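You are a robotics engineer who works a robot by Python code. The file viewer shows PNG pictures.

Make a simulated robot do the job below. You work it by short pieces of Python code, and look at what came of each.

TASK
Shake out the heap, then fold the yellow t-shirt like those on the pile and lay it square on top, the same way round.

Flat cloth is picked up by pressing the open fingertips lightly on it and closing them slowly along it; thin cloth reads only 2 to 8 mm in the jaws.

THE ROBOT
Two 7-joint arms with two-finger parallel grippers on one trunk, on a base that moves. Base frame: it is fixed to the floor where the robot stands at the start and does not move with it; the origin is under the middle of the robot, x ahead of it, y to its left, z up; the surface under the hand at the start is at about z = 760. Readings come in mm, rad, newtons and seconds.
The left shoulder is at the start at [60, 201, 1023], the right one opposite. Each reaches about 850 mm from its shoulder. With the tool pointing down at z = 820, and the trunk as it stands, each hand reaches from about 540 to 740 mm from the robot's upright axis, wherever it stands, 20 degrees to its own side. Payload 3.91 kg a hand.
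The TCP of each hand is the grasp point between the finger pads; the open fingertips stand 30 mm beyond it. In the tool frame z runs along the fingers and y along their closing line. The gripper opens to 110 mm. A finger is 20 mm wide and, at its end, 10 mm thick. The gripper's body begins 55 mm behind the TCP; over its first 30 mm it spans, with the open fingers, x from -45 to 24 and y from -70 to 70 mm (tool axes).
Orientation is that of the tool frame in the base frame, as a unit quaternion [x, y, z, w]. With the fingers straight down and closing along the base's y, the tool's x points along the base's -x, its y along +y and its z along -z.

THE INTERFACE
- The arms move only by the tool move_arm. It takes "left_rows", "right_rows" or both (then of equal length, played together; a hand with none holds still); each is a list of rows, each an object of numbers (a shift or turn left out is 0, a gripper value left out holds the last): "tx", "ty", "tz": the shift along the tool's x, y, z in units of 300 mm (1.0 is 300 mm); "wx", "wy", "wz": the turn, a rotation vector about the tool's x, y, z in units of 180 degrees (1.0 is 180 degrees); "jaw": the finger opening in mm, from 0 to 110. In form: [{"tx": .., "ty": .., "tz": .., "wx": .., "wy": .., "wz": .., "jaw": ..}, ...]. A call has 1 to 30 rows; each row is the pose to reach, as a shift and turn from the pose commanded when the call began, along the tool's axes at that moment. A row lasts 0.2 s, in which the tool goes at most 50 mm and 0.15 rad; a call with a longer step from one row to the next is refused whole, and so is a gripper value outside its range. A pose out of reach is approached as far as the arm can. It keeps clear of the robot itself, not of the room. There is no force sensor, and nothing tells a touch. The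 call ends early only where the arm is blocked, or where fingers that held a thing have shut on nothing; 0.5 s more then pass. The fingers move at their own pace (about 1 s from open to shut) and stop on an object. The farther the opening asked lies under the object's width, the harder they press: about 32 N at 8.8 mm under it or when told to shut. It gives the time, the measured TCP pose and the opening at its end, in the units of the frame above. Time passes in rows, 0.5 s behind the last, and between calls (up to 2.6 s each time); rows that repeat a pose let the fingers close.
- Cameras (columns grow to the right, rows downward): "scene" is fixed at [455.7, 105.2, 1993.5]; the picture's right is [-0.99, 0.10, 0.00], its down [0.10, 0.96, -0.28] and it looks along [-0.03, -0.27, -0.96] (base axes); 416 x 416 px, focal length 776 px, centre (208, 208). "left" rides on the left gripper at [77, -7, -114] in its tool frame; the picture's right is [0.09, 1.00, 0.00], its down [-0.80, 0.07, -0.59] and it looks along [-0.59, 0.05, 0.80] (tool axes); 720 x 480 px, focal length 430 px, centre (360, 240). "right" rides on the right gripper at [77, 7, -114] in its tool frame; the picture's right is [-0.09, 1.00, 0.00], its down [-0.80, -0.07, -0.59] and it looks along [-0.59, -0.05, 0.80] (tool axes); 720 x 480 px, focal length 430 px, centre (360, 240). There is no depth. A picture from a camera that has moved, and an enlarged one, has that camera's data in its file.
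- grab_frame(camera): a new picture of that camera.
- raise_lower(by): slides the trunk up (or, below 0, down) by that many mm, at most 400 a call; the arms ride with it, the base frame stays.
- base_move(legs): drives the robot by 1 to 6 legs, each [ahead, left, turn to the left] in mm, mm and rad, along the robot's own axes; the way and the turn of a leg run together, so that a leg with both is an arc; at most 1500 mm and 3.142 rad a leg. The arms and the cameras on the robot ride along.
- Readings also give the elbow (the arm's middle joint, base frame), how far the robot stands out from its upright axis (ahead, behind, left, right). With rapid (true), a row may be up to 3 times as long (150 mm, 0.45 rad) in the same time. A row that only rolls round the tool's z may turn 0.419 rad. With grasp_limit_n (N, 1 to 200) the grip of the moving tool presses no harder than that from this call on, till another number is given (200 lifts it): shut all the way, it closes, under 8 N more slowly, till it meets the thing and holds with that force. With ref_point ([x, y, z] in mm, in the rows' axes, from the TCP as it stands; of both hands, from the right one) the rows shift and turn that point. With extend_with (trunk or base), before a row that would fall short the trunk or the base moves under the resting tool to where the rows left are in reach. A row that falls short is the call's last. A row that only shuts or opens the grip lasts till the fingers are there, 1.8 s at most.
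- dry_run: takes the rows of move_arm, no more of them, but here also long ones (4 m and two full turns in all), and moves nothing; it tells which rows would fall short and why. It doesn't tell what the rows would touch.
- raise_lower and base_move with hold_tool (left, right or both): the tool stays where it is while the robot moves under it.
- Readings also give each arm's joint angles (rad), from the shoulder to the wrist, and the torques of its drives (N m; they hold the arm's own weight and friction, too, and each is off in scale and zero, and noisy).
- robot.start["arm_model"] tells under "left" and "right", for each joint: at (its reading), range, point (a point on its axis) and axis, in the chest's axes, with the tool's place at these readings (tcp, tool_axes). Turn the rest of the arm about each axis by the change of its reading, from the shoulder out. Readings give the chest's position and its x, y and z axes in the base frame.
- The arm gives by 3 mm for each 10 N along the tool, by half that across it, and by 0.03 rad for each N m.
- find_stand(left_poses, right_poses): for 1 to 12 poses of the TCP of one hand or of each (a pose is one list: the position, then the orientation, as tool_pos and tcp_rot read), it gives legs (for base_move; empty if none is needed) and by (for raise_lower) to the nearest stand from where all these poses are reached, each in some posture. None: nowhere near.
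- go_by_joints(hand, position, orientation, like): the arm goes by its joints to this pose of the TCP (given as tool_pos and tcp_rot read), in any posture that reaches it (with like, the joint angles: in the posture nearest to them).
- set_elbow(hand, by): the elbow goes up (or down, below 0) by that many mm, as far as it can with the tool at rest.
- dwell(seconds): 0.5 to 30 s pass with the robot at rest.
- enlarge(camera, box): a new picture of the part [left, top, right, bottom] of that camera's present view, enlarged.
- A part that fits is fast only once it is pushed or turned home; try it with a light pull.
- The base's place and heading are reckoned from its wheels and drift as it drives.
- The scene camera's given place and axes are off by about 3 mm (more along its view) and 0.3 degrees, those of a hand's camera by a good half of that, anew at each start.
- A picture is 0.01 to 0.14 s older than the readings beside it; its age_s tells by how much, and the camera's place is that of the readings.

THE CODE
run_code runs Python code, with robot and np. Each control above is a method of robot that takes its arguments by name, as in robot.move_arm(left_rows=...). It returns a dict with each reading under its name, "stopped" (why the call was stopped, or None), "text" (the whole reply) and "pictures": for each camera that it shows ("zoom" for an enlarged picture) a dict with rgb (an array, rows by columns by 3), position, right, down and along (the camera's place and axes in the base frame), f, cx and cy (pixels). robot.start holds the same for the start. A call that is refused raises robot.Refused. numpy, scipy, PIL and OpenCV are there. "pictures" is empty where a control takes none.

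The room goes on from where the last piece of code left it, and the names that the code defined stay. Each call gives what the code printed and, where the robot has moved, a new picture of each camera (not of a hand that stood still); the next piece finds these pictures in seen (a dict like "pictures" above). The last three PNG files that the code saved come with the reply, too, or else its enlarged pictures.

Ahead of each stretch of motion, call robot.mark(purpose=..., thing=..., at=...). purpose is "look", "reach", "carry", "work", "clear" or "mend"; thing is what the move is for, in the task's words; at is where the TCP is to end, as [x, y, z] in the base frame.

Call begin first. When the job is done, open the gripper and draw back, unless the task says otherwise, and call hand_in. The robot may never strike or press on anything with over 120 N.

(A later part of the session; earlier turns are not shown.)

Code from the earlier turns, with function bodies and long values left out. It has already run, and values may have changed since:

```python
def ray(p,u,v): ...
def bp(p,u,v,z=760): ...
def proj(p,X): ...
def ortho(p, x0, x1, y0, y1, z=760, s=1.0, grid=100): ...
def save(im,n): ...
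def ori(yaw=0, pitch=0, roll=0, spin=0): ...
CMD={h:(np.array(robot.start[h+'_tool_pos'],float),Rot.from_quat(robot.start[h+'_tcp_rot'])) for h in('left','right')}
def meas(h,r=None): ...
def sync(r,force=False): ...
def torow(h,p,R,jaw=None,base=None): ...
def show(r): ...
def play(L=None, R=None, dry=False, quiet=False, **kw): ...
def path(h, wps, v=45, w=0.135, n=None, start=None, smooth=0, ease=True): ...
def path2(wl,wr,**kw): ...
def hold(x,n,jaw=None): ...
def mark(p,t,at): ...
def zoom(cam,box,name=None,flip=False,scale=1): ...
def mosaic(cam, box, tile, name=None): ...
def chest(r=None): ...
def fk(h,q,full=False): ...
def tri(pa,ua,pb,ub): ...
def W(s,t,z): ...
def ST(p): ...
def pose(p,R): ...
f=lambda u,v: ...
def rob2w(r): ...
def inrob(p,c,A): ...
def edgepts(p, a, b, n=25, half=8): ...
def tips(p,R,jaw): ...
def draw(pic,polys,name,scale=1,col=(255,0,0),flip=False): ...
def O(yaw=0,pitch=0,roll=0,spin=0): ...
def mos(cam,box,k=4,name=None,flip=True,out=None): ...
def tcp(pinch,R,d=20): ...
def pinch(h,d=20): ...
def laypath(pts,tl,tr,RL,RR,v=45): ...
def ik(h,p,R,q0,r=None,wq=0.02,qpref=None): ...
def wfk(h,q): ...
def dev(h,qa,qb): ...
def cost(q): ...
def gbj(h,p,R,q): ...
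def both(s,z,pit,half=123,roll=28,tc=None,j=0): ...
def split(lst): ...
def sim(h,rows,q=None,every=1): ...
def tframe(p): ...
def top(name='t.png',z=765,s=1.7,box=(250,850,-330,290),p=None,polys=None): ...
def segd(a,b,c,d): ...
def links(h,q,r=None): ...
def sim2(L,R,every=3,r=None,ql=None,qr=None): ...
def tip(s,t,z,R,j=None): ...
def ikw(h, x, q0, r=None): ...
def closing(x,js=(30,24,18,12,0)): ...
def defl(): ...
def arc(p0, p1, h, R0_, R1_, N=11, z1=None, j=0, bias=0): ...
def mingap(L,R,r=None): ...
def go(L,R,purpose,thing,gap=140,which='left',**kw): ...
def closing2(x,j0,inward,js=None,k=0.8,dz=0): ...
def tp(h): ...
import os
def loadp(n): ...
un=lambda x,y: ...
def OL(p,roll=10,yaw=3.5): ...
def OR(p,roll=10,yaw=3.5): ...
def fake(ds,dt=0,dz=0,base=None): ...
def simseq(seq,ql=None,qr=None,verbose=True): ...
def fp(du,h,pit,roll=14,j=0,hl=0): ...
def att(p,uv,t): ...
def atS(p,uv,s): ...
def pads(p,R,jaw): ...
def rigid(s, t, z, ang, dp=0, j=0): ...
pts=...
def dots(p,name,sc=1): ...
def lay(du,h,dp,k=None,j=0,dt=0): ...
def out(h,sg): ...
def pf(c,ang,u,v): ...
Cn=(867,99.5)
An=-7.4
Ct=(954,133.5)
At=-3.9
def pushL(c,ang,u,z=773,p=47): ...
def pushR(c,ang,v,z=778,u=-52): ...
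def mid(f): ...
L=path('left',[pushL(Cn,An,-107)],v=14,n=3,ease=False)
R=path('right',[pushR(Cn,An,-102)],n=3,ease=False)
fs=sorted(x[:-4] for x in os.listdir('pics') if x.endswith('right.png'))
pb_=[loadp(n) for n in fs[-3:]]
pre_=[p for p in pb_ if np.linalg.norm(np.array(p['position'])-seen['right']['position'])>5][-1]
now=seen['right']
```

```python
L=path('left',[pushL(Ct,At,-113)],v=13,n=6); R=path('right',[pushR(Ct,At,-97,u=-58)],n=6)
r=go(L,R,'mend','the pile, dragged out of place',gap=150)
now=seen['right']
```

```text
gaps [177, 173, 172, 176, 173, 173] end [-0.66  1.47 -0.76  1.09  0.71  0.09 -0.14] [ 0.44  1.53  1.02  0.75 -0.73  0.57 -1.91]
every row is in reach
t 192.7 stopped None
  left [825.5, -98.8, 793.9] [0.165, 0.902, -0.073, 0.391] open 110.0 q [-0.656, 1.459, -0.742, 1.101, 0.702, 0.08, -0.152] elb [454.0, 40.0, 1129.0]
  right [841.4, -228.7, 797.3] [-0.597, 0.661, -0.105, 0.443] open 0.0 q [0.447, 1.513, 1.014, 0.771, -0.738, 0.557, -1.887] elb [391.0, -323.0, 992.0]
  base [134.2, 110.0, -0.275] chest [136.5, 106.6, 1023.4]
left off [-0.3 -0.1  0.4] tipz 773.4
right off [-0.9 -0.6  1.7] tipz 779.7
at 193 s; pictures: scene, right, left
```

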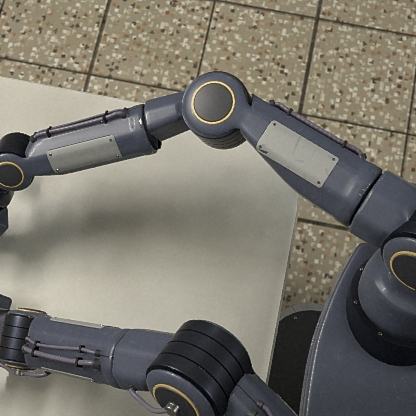

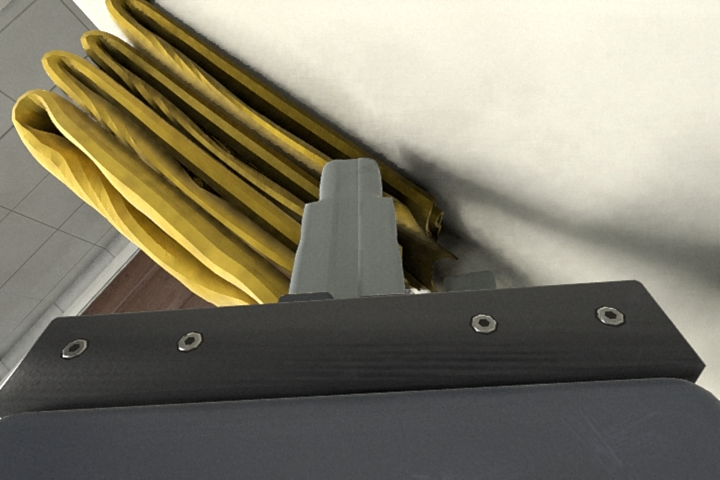

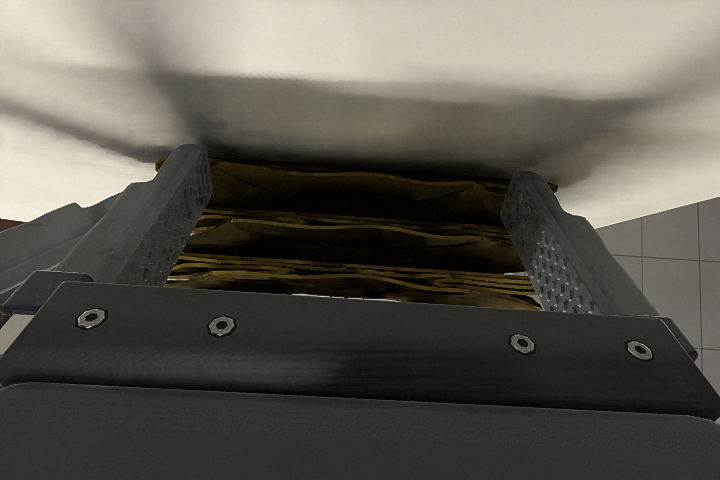

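```python
L=path('left',[pushL(Ct,At,-160,780),pushL(Ct,At,-185,880,p=38),(W(775,150,1060),O(At,14),110)],v=36,smooth=25)
Rf=O(At,52,30,90)
R=path('right',[pushR(Ct,At,-135,785,u=-75),(W(815,-95,905),Rf,30)],n=len(L),smooth=15)
R=[(x[0],x[1],0 if i<len(R)//2 else 30) for i,x in enumerate(R)]
r=go(L,R,'clear','the pile',gap=150)
```

```text
gaps [187, 213, 235, 244, 261, 278, 288, 306, 322, 333] end [-0.54  1.26 -0.96  0.24  0.52  1.6   0.18] [ 0.74  1.11  0.97  1.27 -0.79  0.35 -1.75]
every row is in reach
t 196.1 stopped None
  left [784.9, -79.3, 1060.2] [0.176, 0.977, -0.02, 0.12] open 110.0 q [-0.559, 1.251, -0.972, 0.276, 0.529, 1.587, 0.171] elb [475.0, 93.0, 1181.0]
  right [753.0, -325.1, 904.9] [-0.587, 0.65, -0.216, 0.433] open 30.0 q [0.744, 1.098, 0.956, 1.285, -0.773, 0.337, -1.747] elb [283.0, -397.0, 1098.0]
  base [134.2, 110.1, -0.275] chest [136.8, 106.3, 1022.8]
left off [-0.4 -0.4  0.2] tipz 1031.1
right off [-0.3  0.  -0.1] tipz 888.9
at 196 s; pictures: scene, right, left
```

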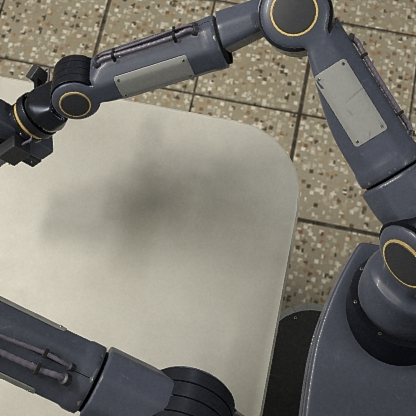

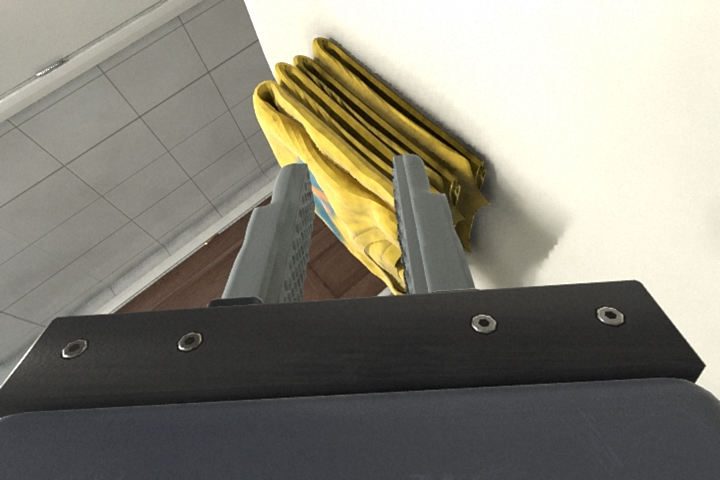

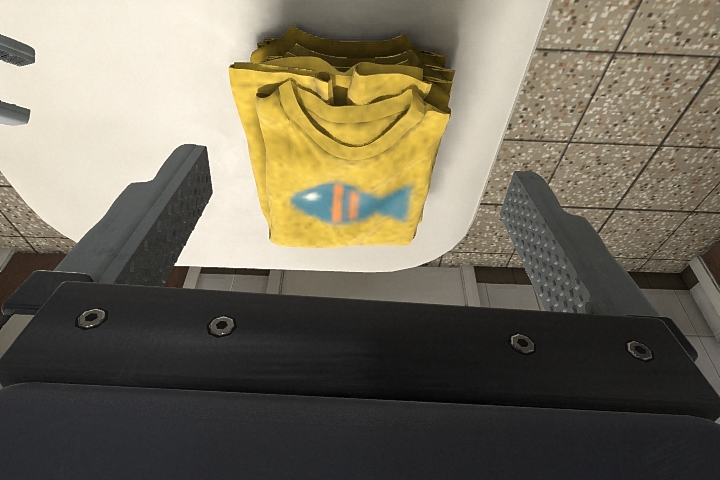

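```python
from PIL import Image
for c in ('scene','left','right'):
    r=robot.grab_frame(camera=c)
    p=r['pictures'][c]
    seen[c]=p
    Image.fromarray(np.asarray(p['rgb']).astype('uint8')).resize((p['rgb'].shape[1]*2,p['rgb'].shape[0]*2),Image.LANCZOS).save(f'fin_{c}.png')
print(r['text'])
```

```text
taken
at 196 s; pictures: fin_scene.png, fin_left.png, fin_right.png
```

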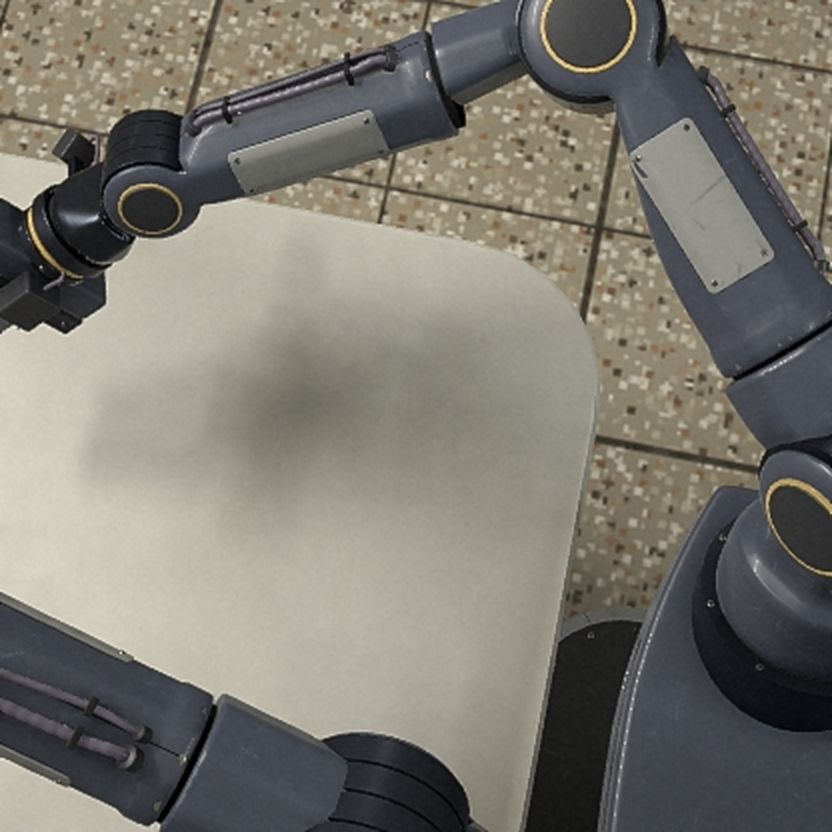

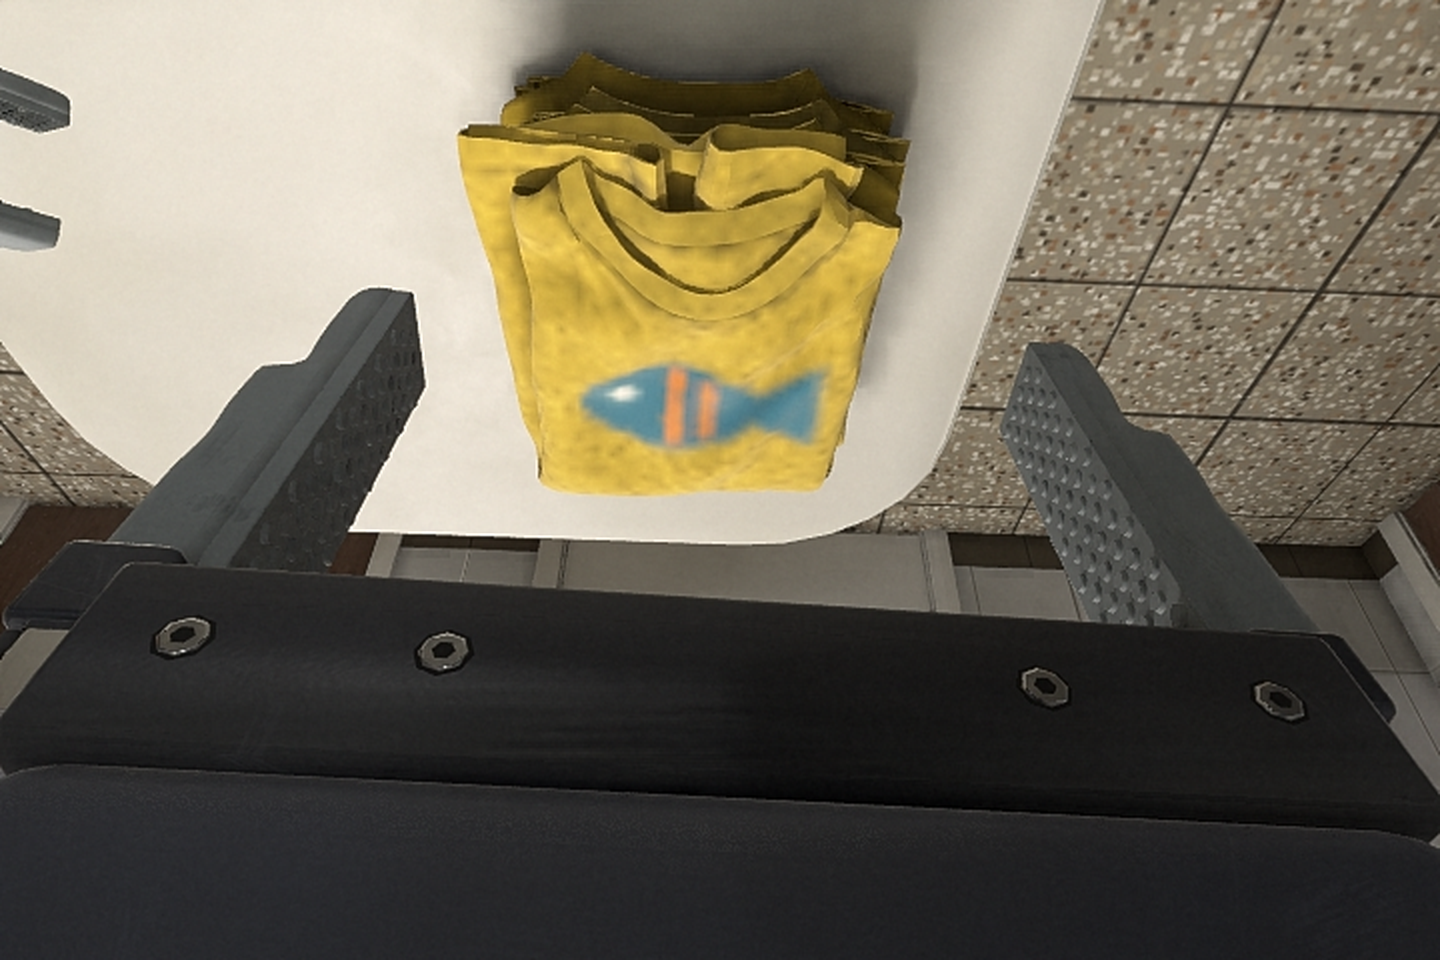

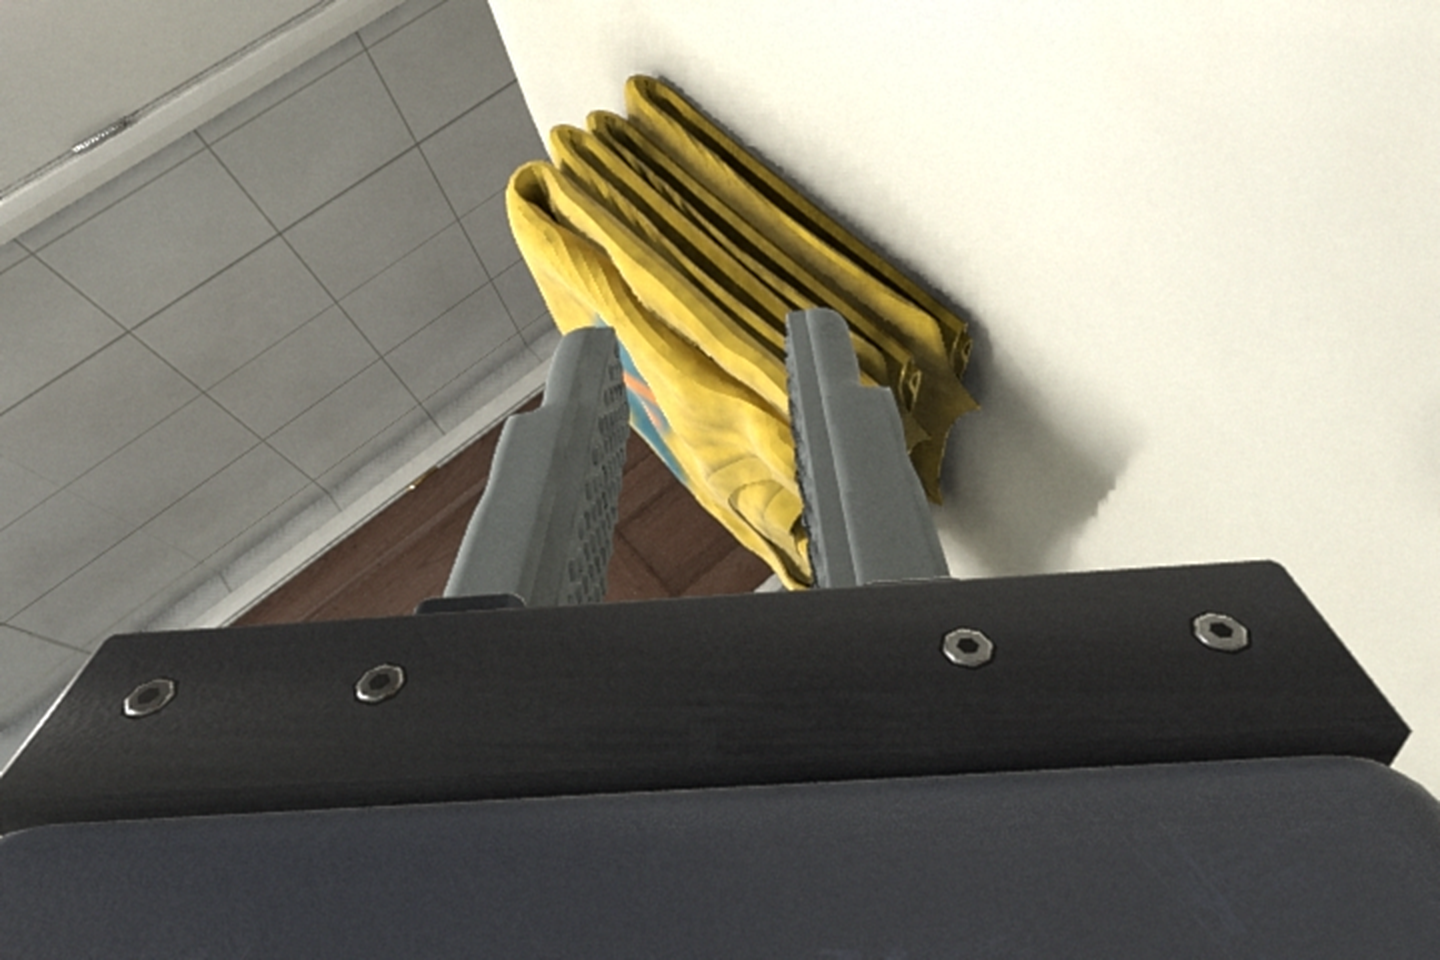

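```python
pl=seen['left']; pr=seen['right']
def b(u,v,z): return np.round(ST(bp(pl,u/2,v/2,z)),1)
print('bottom right neck',b(586,54,766),' was 843.5,92')
print('bottom left neck',b(809,69,770),' was 851,192')
print('tri bottom right neck', np.round(ST(tri([(pl,586/2,54/2),(pr,981/2,408/2)])),1) if False else '')
for nm,(u,v,z) in dict(hemR=(458,134,835),shR=(512,190,848),neckR=(582,160,848),neckL=(826,176,848),shL=(901,227,845),farR=(541,486,845),farL=(824,487,845),hemL=(845,136,835),pileL=(909,141,815),pileR=(503,105,795)).items():
    print(nm,b(u,v,z))
p=mos('left',[200,10,480,260],3)
dots(p,'a.png')
p2=mos('right',[230,20,520,300],3)
dots(p2,'b.png')
print(pts)
```

```text
bottom right neck [846.5  86.  766. ]  was 843.5,92
bottom left neck [848.2 184.7 770. ]  was 851,192
tri bottom right neck 
hemR [847.7  43.8 835. ]
shR [863.5  64.6 848. ]
neckR [849.6  93.8 848. ]
neckL [853.3 188.2 848. ]
shL [877.1 222.1 845. ]
farR [1053.9   49.3  845. ]
farL [1047.7  209.9  845. ]
hemL [843.7 195.2 835. ]
pileL [855.9 225.  815. ]
pileR [856.   52.9 795. ]
{'eye': (975, 92.4, 819.4), 'hemL3': (875, 236, 763.8), 'hemL': (877.5, 233.6, 805.8), 'shL': (882.7, 230, 817), 'neckL': (853, 192.3, 812.7), 'neckL3': (850.4, 195, 770.5), 'shR': (869, 52.7, 818), 'neckR': (844.3, 93.6, 813), 'farR': (1050, 46, 820), 'nose': (990, 72.8, 820), 'farL': (1068, 217, 820), 'farR3': (1048, 42, 775), 'hemR3': (854, 58, 766)}
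at 196 s; pictures: a.png, b.png
```

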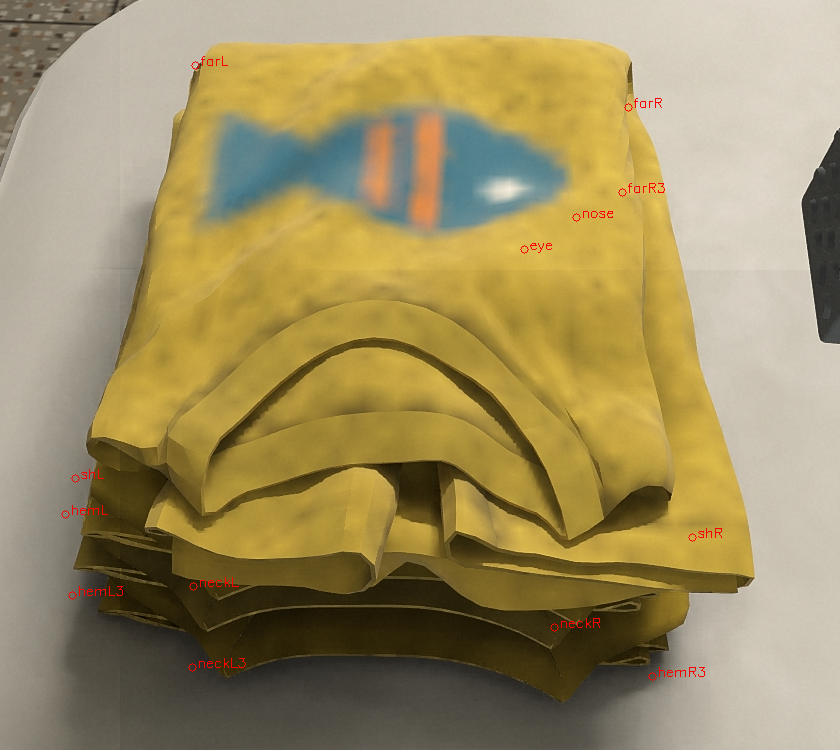

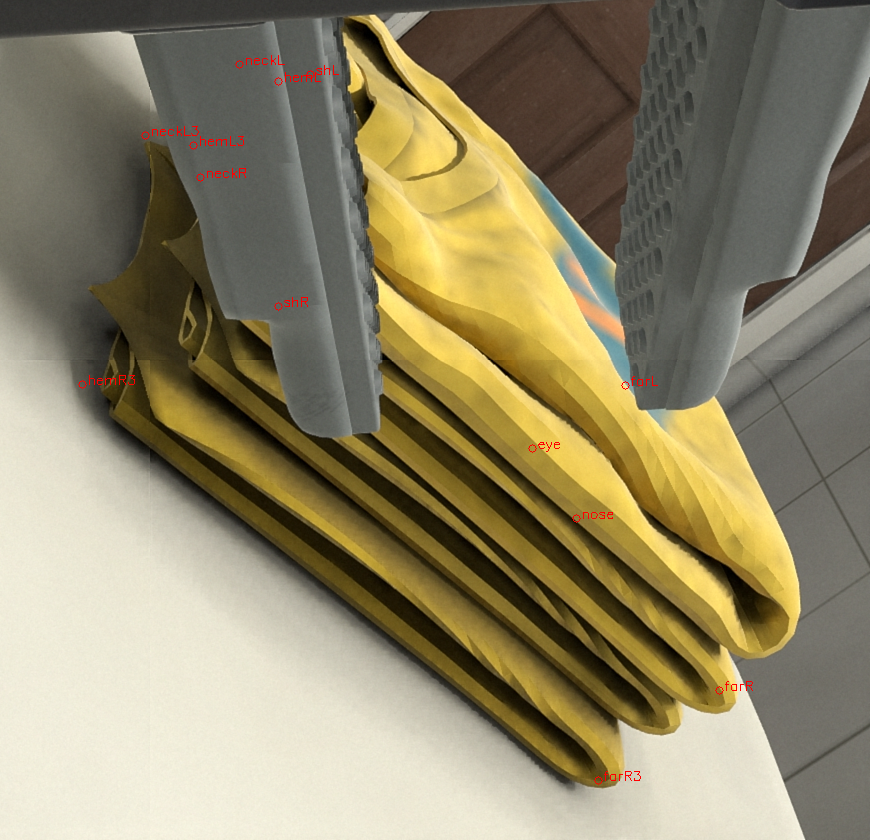

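```python
p0,R0=CMD['right']
print(ST(p0),tp('right'),R0.apply([0,0,1]))
d=-R0.apply([0,0,1])*35+np.array([0,0,25.])
rows=[(p0+d*f,R0,j) for f,j in zip((.1,.35,.65,.9,1.),(50,75,100,110,110))]
r=go(None,rows,'clear','yellow t-shirt',gap=150,which='right')
```

```text
[815. -95. 905.] [836.4 -81.4 889. ] [ 0.8147228   0.22791989 -0.53317848]
gaps [335, 333, 332, 330, 329] end [-0.54  1.26 -0.97  0.25  0.53  1.6   0.17] [ 0.82  0.99  1.02  1.37 -0.74  0.39 -1.73]
every row is in reach
t 197.6 stopped None
  left [785.1, -79.3, 1060.2] [0.176, 0.977, -0.02, 0.12] open 110.0 q [-0.557, 1.251, -0.972, 0.274, 0.529, 1.587, 0.169] elb [476.0, 93.0, 1181.0]
  right [724.7, -333.1, 948.8] [-0.586, 0.651, -0.214, 0.433] open 110.0 q [0.817, 0.981, 1.012, 1.375, -0.733, 0.382, -1.726] elb [252.0, -401.0, 1130.0]
  base [134.2, 110.0, -0.275] chest [136.7, 106.3, 1022.8]
left off [-0.2 -0.3  0.2] tipz 1031.1
right off [-0.1  0.   0.1] tipz 932.8
at 198 s; pictures: scene, right
```

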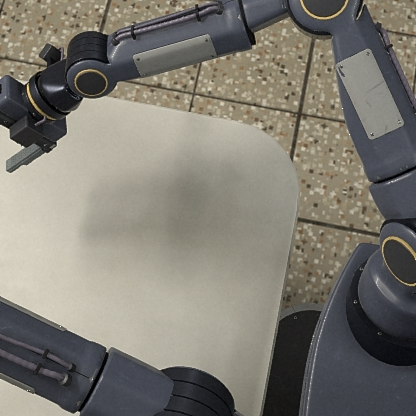

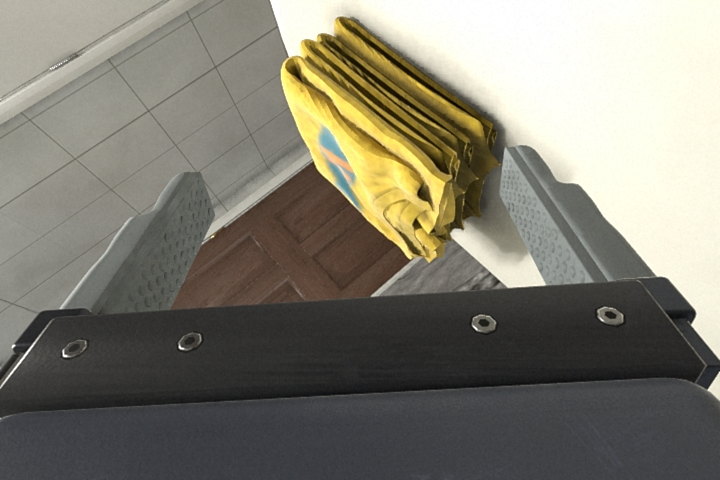

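Request:
hand_in()

```text
Handed in.
```

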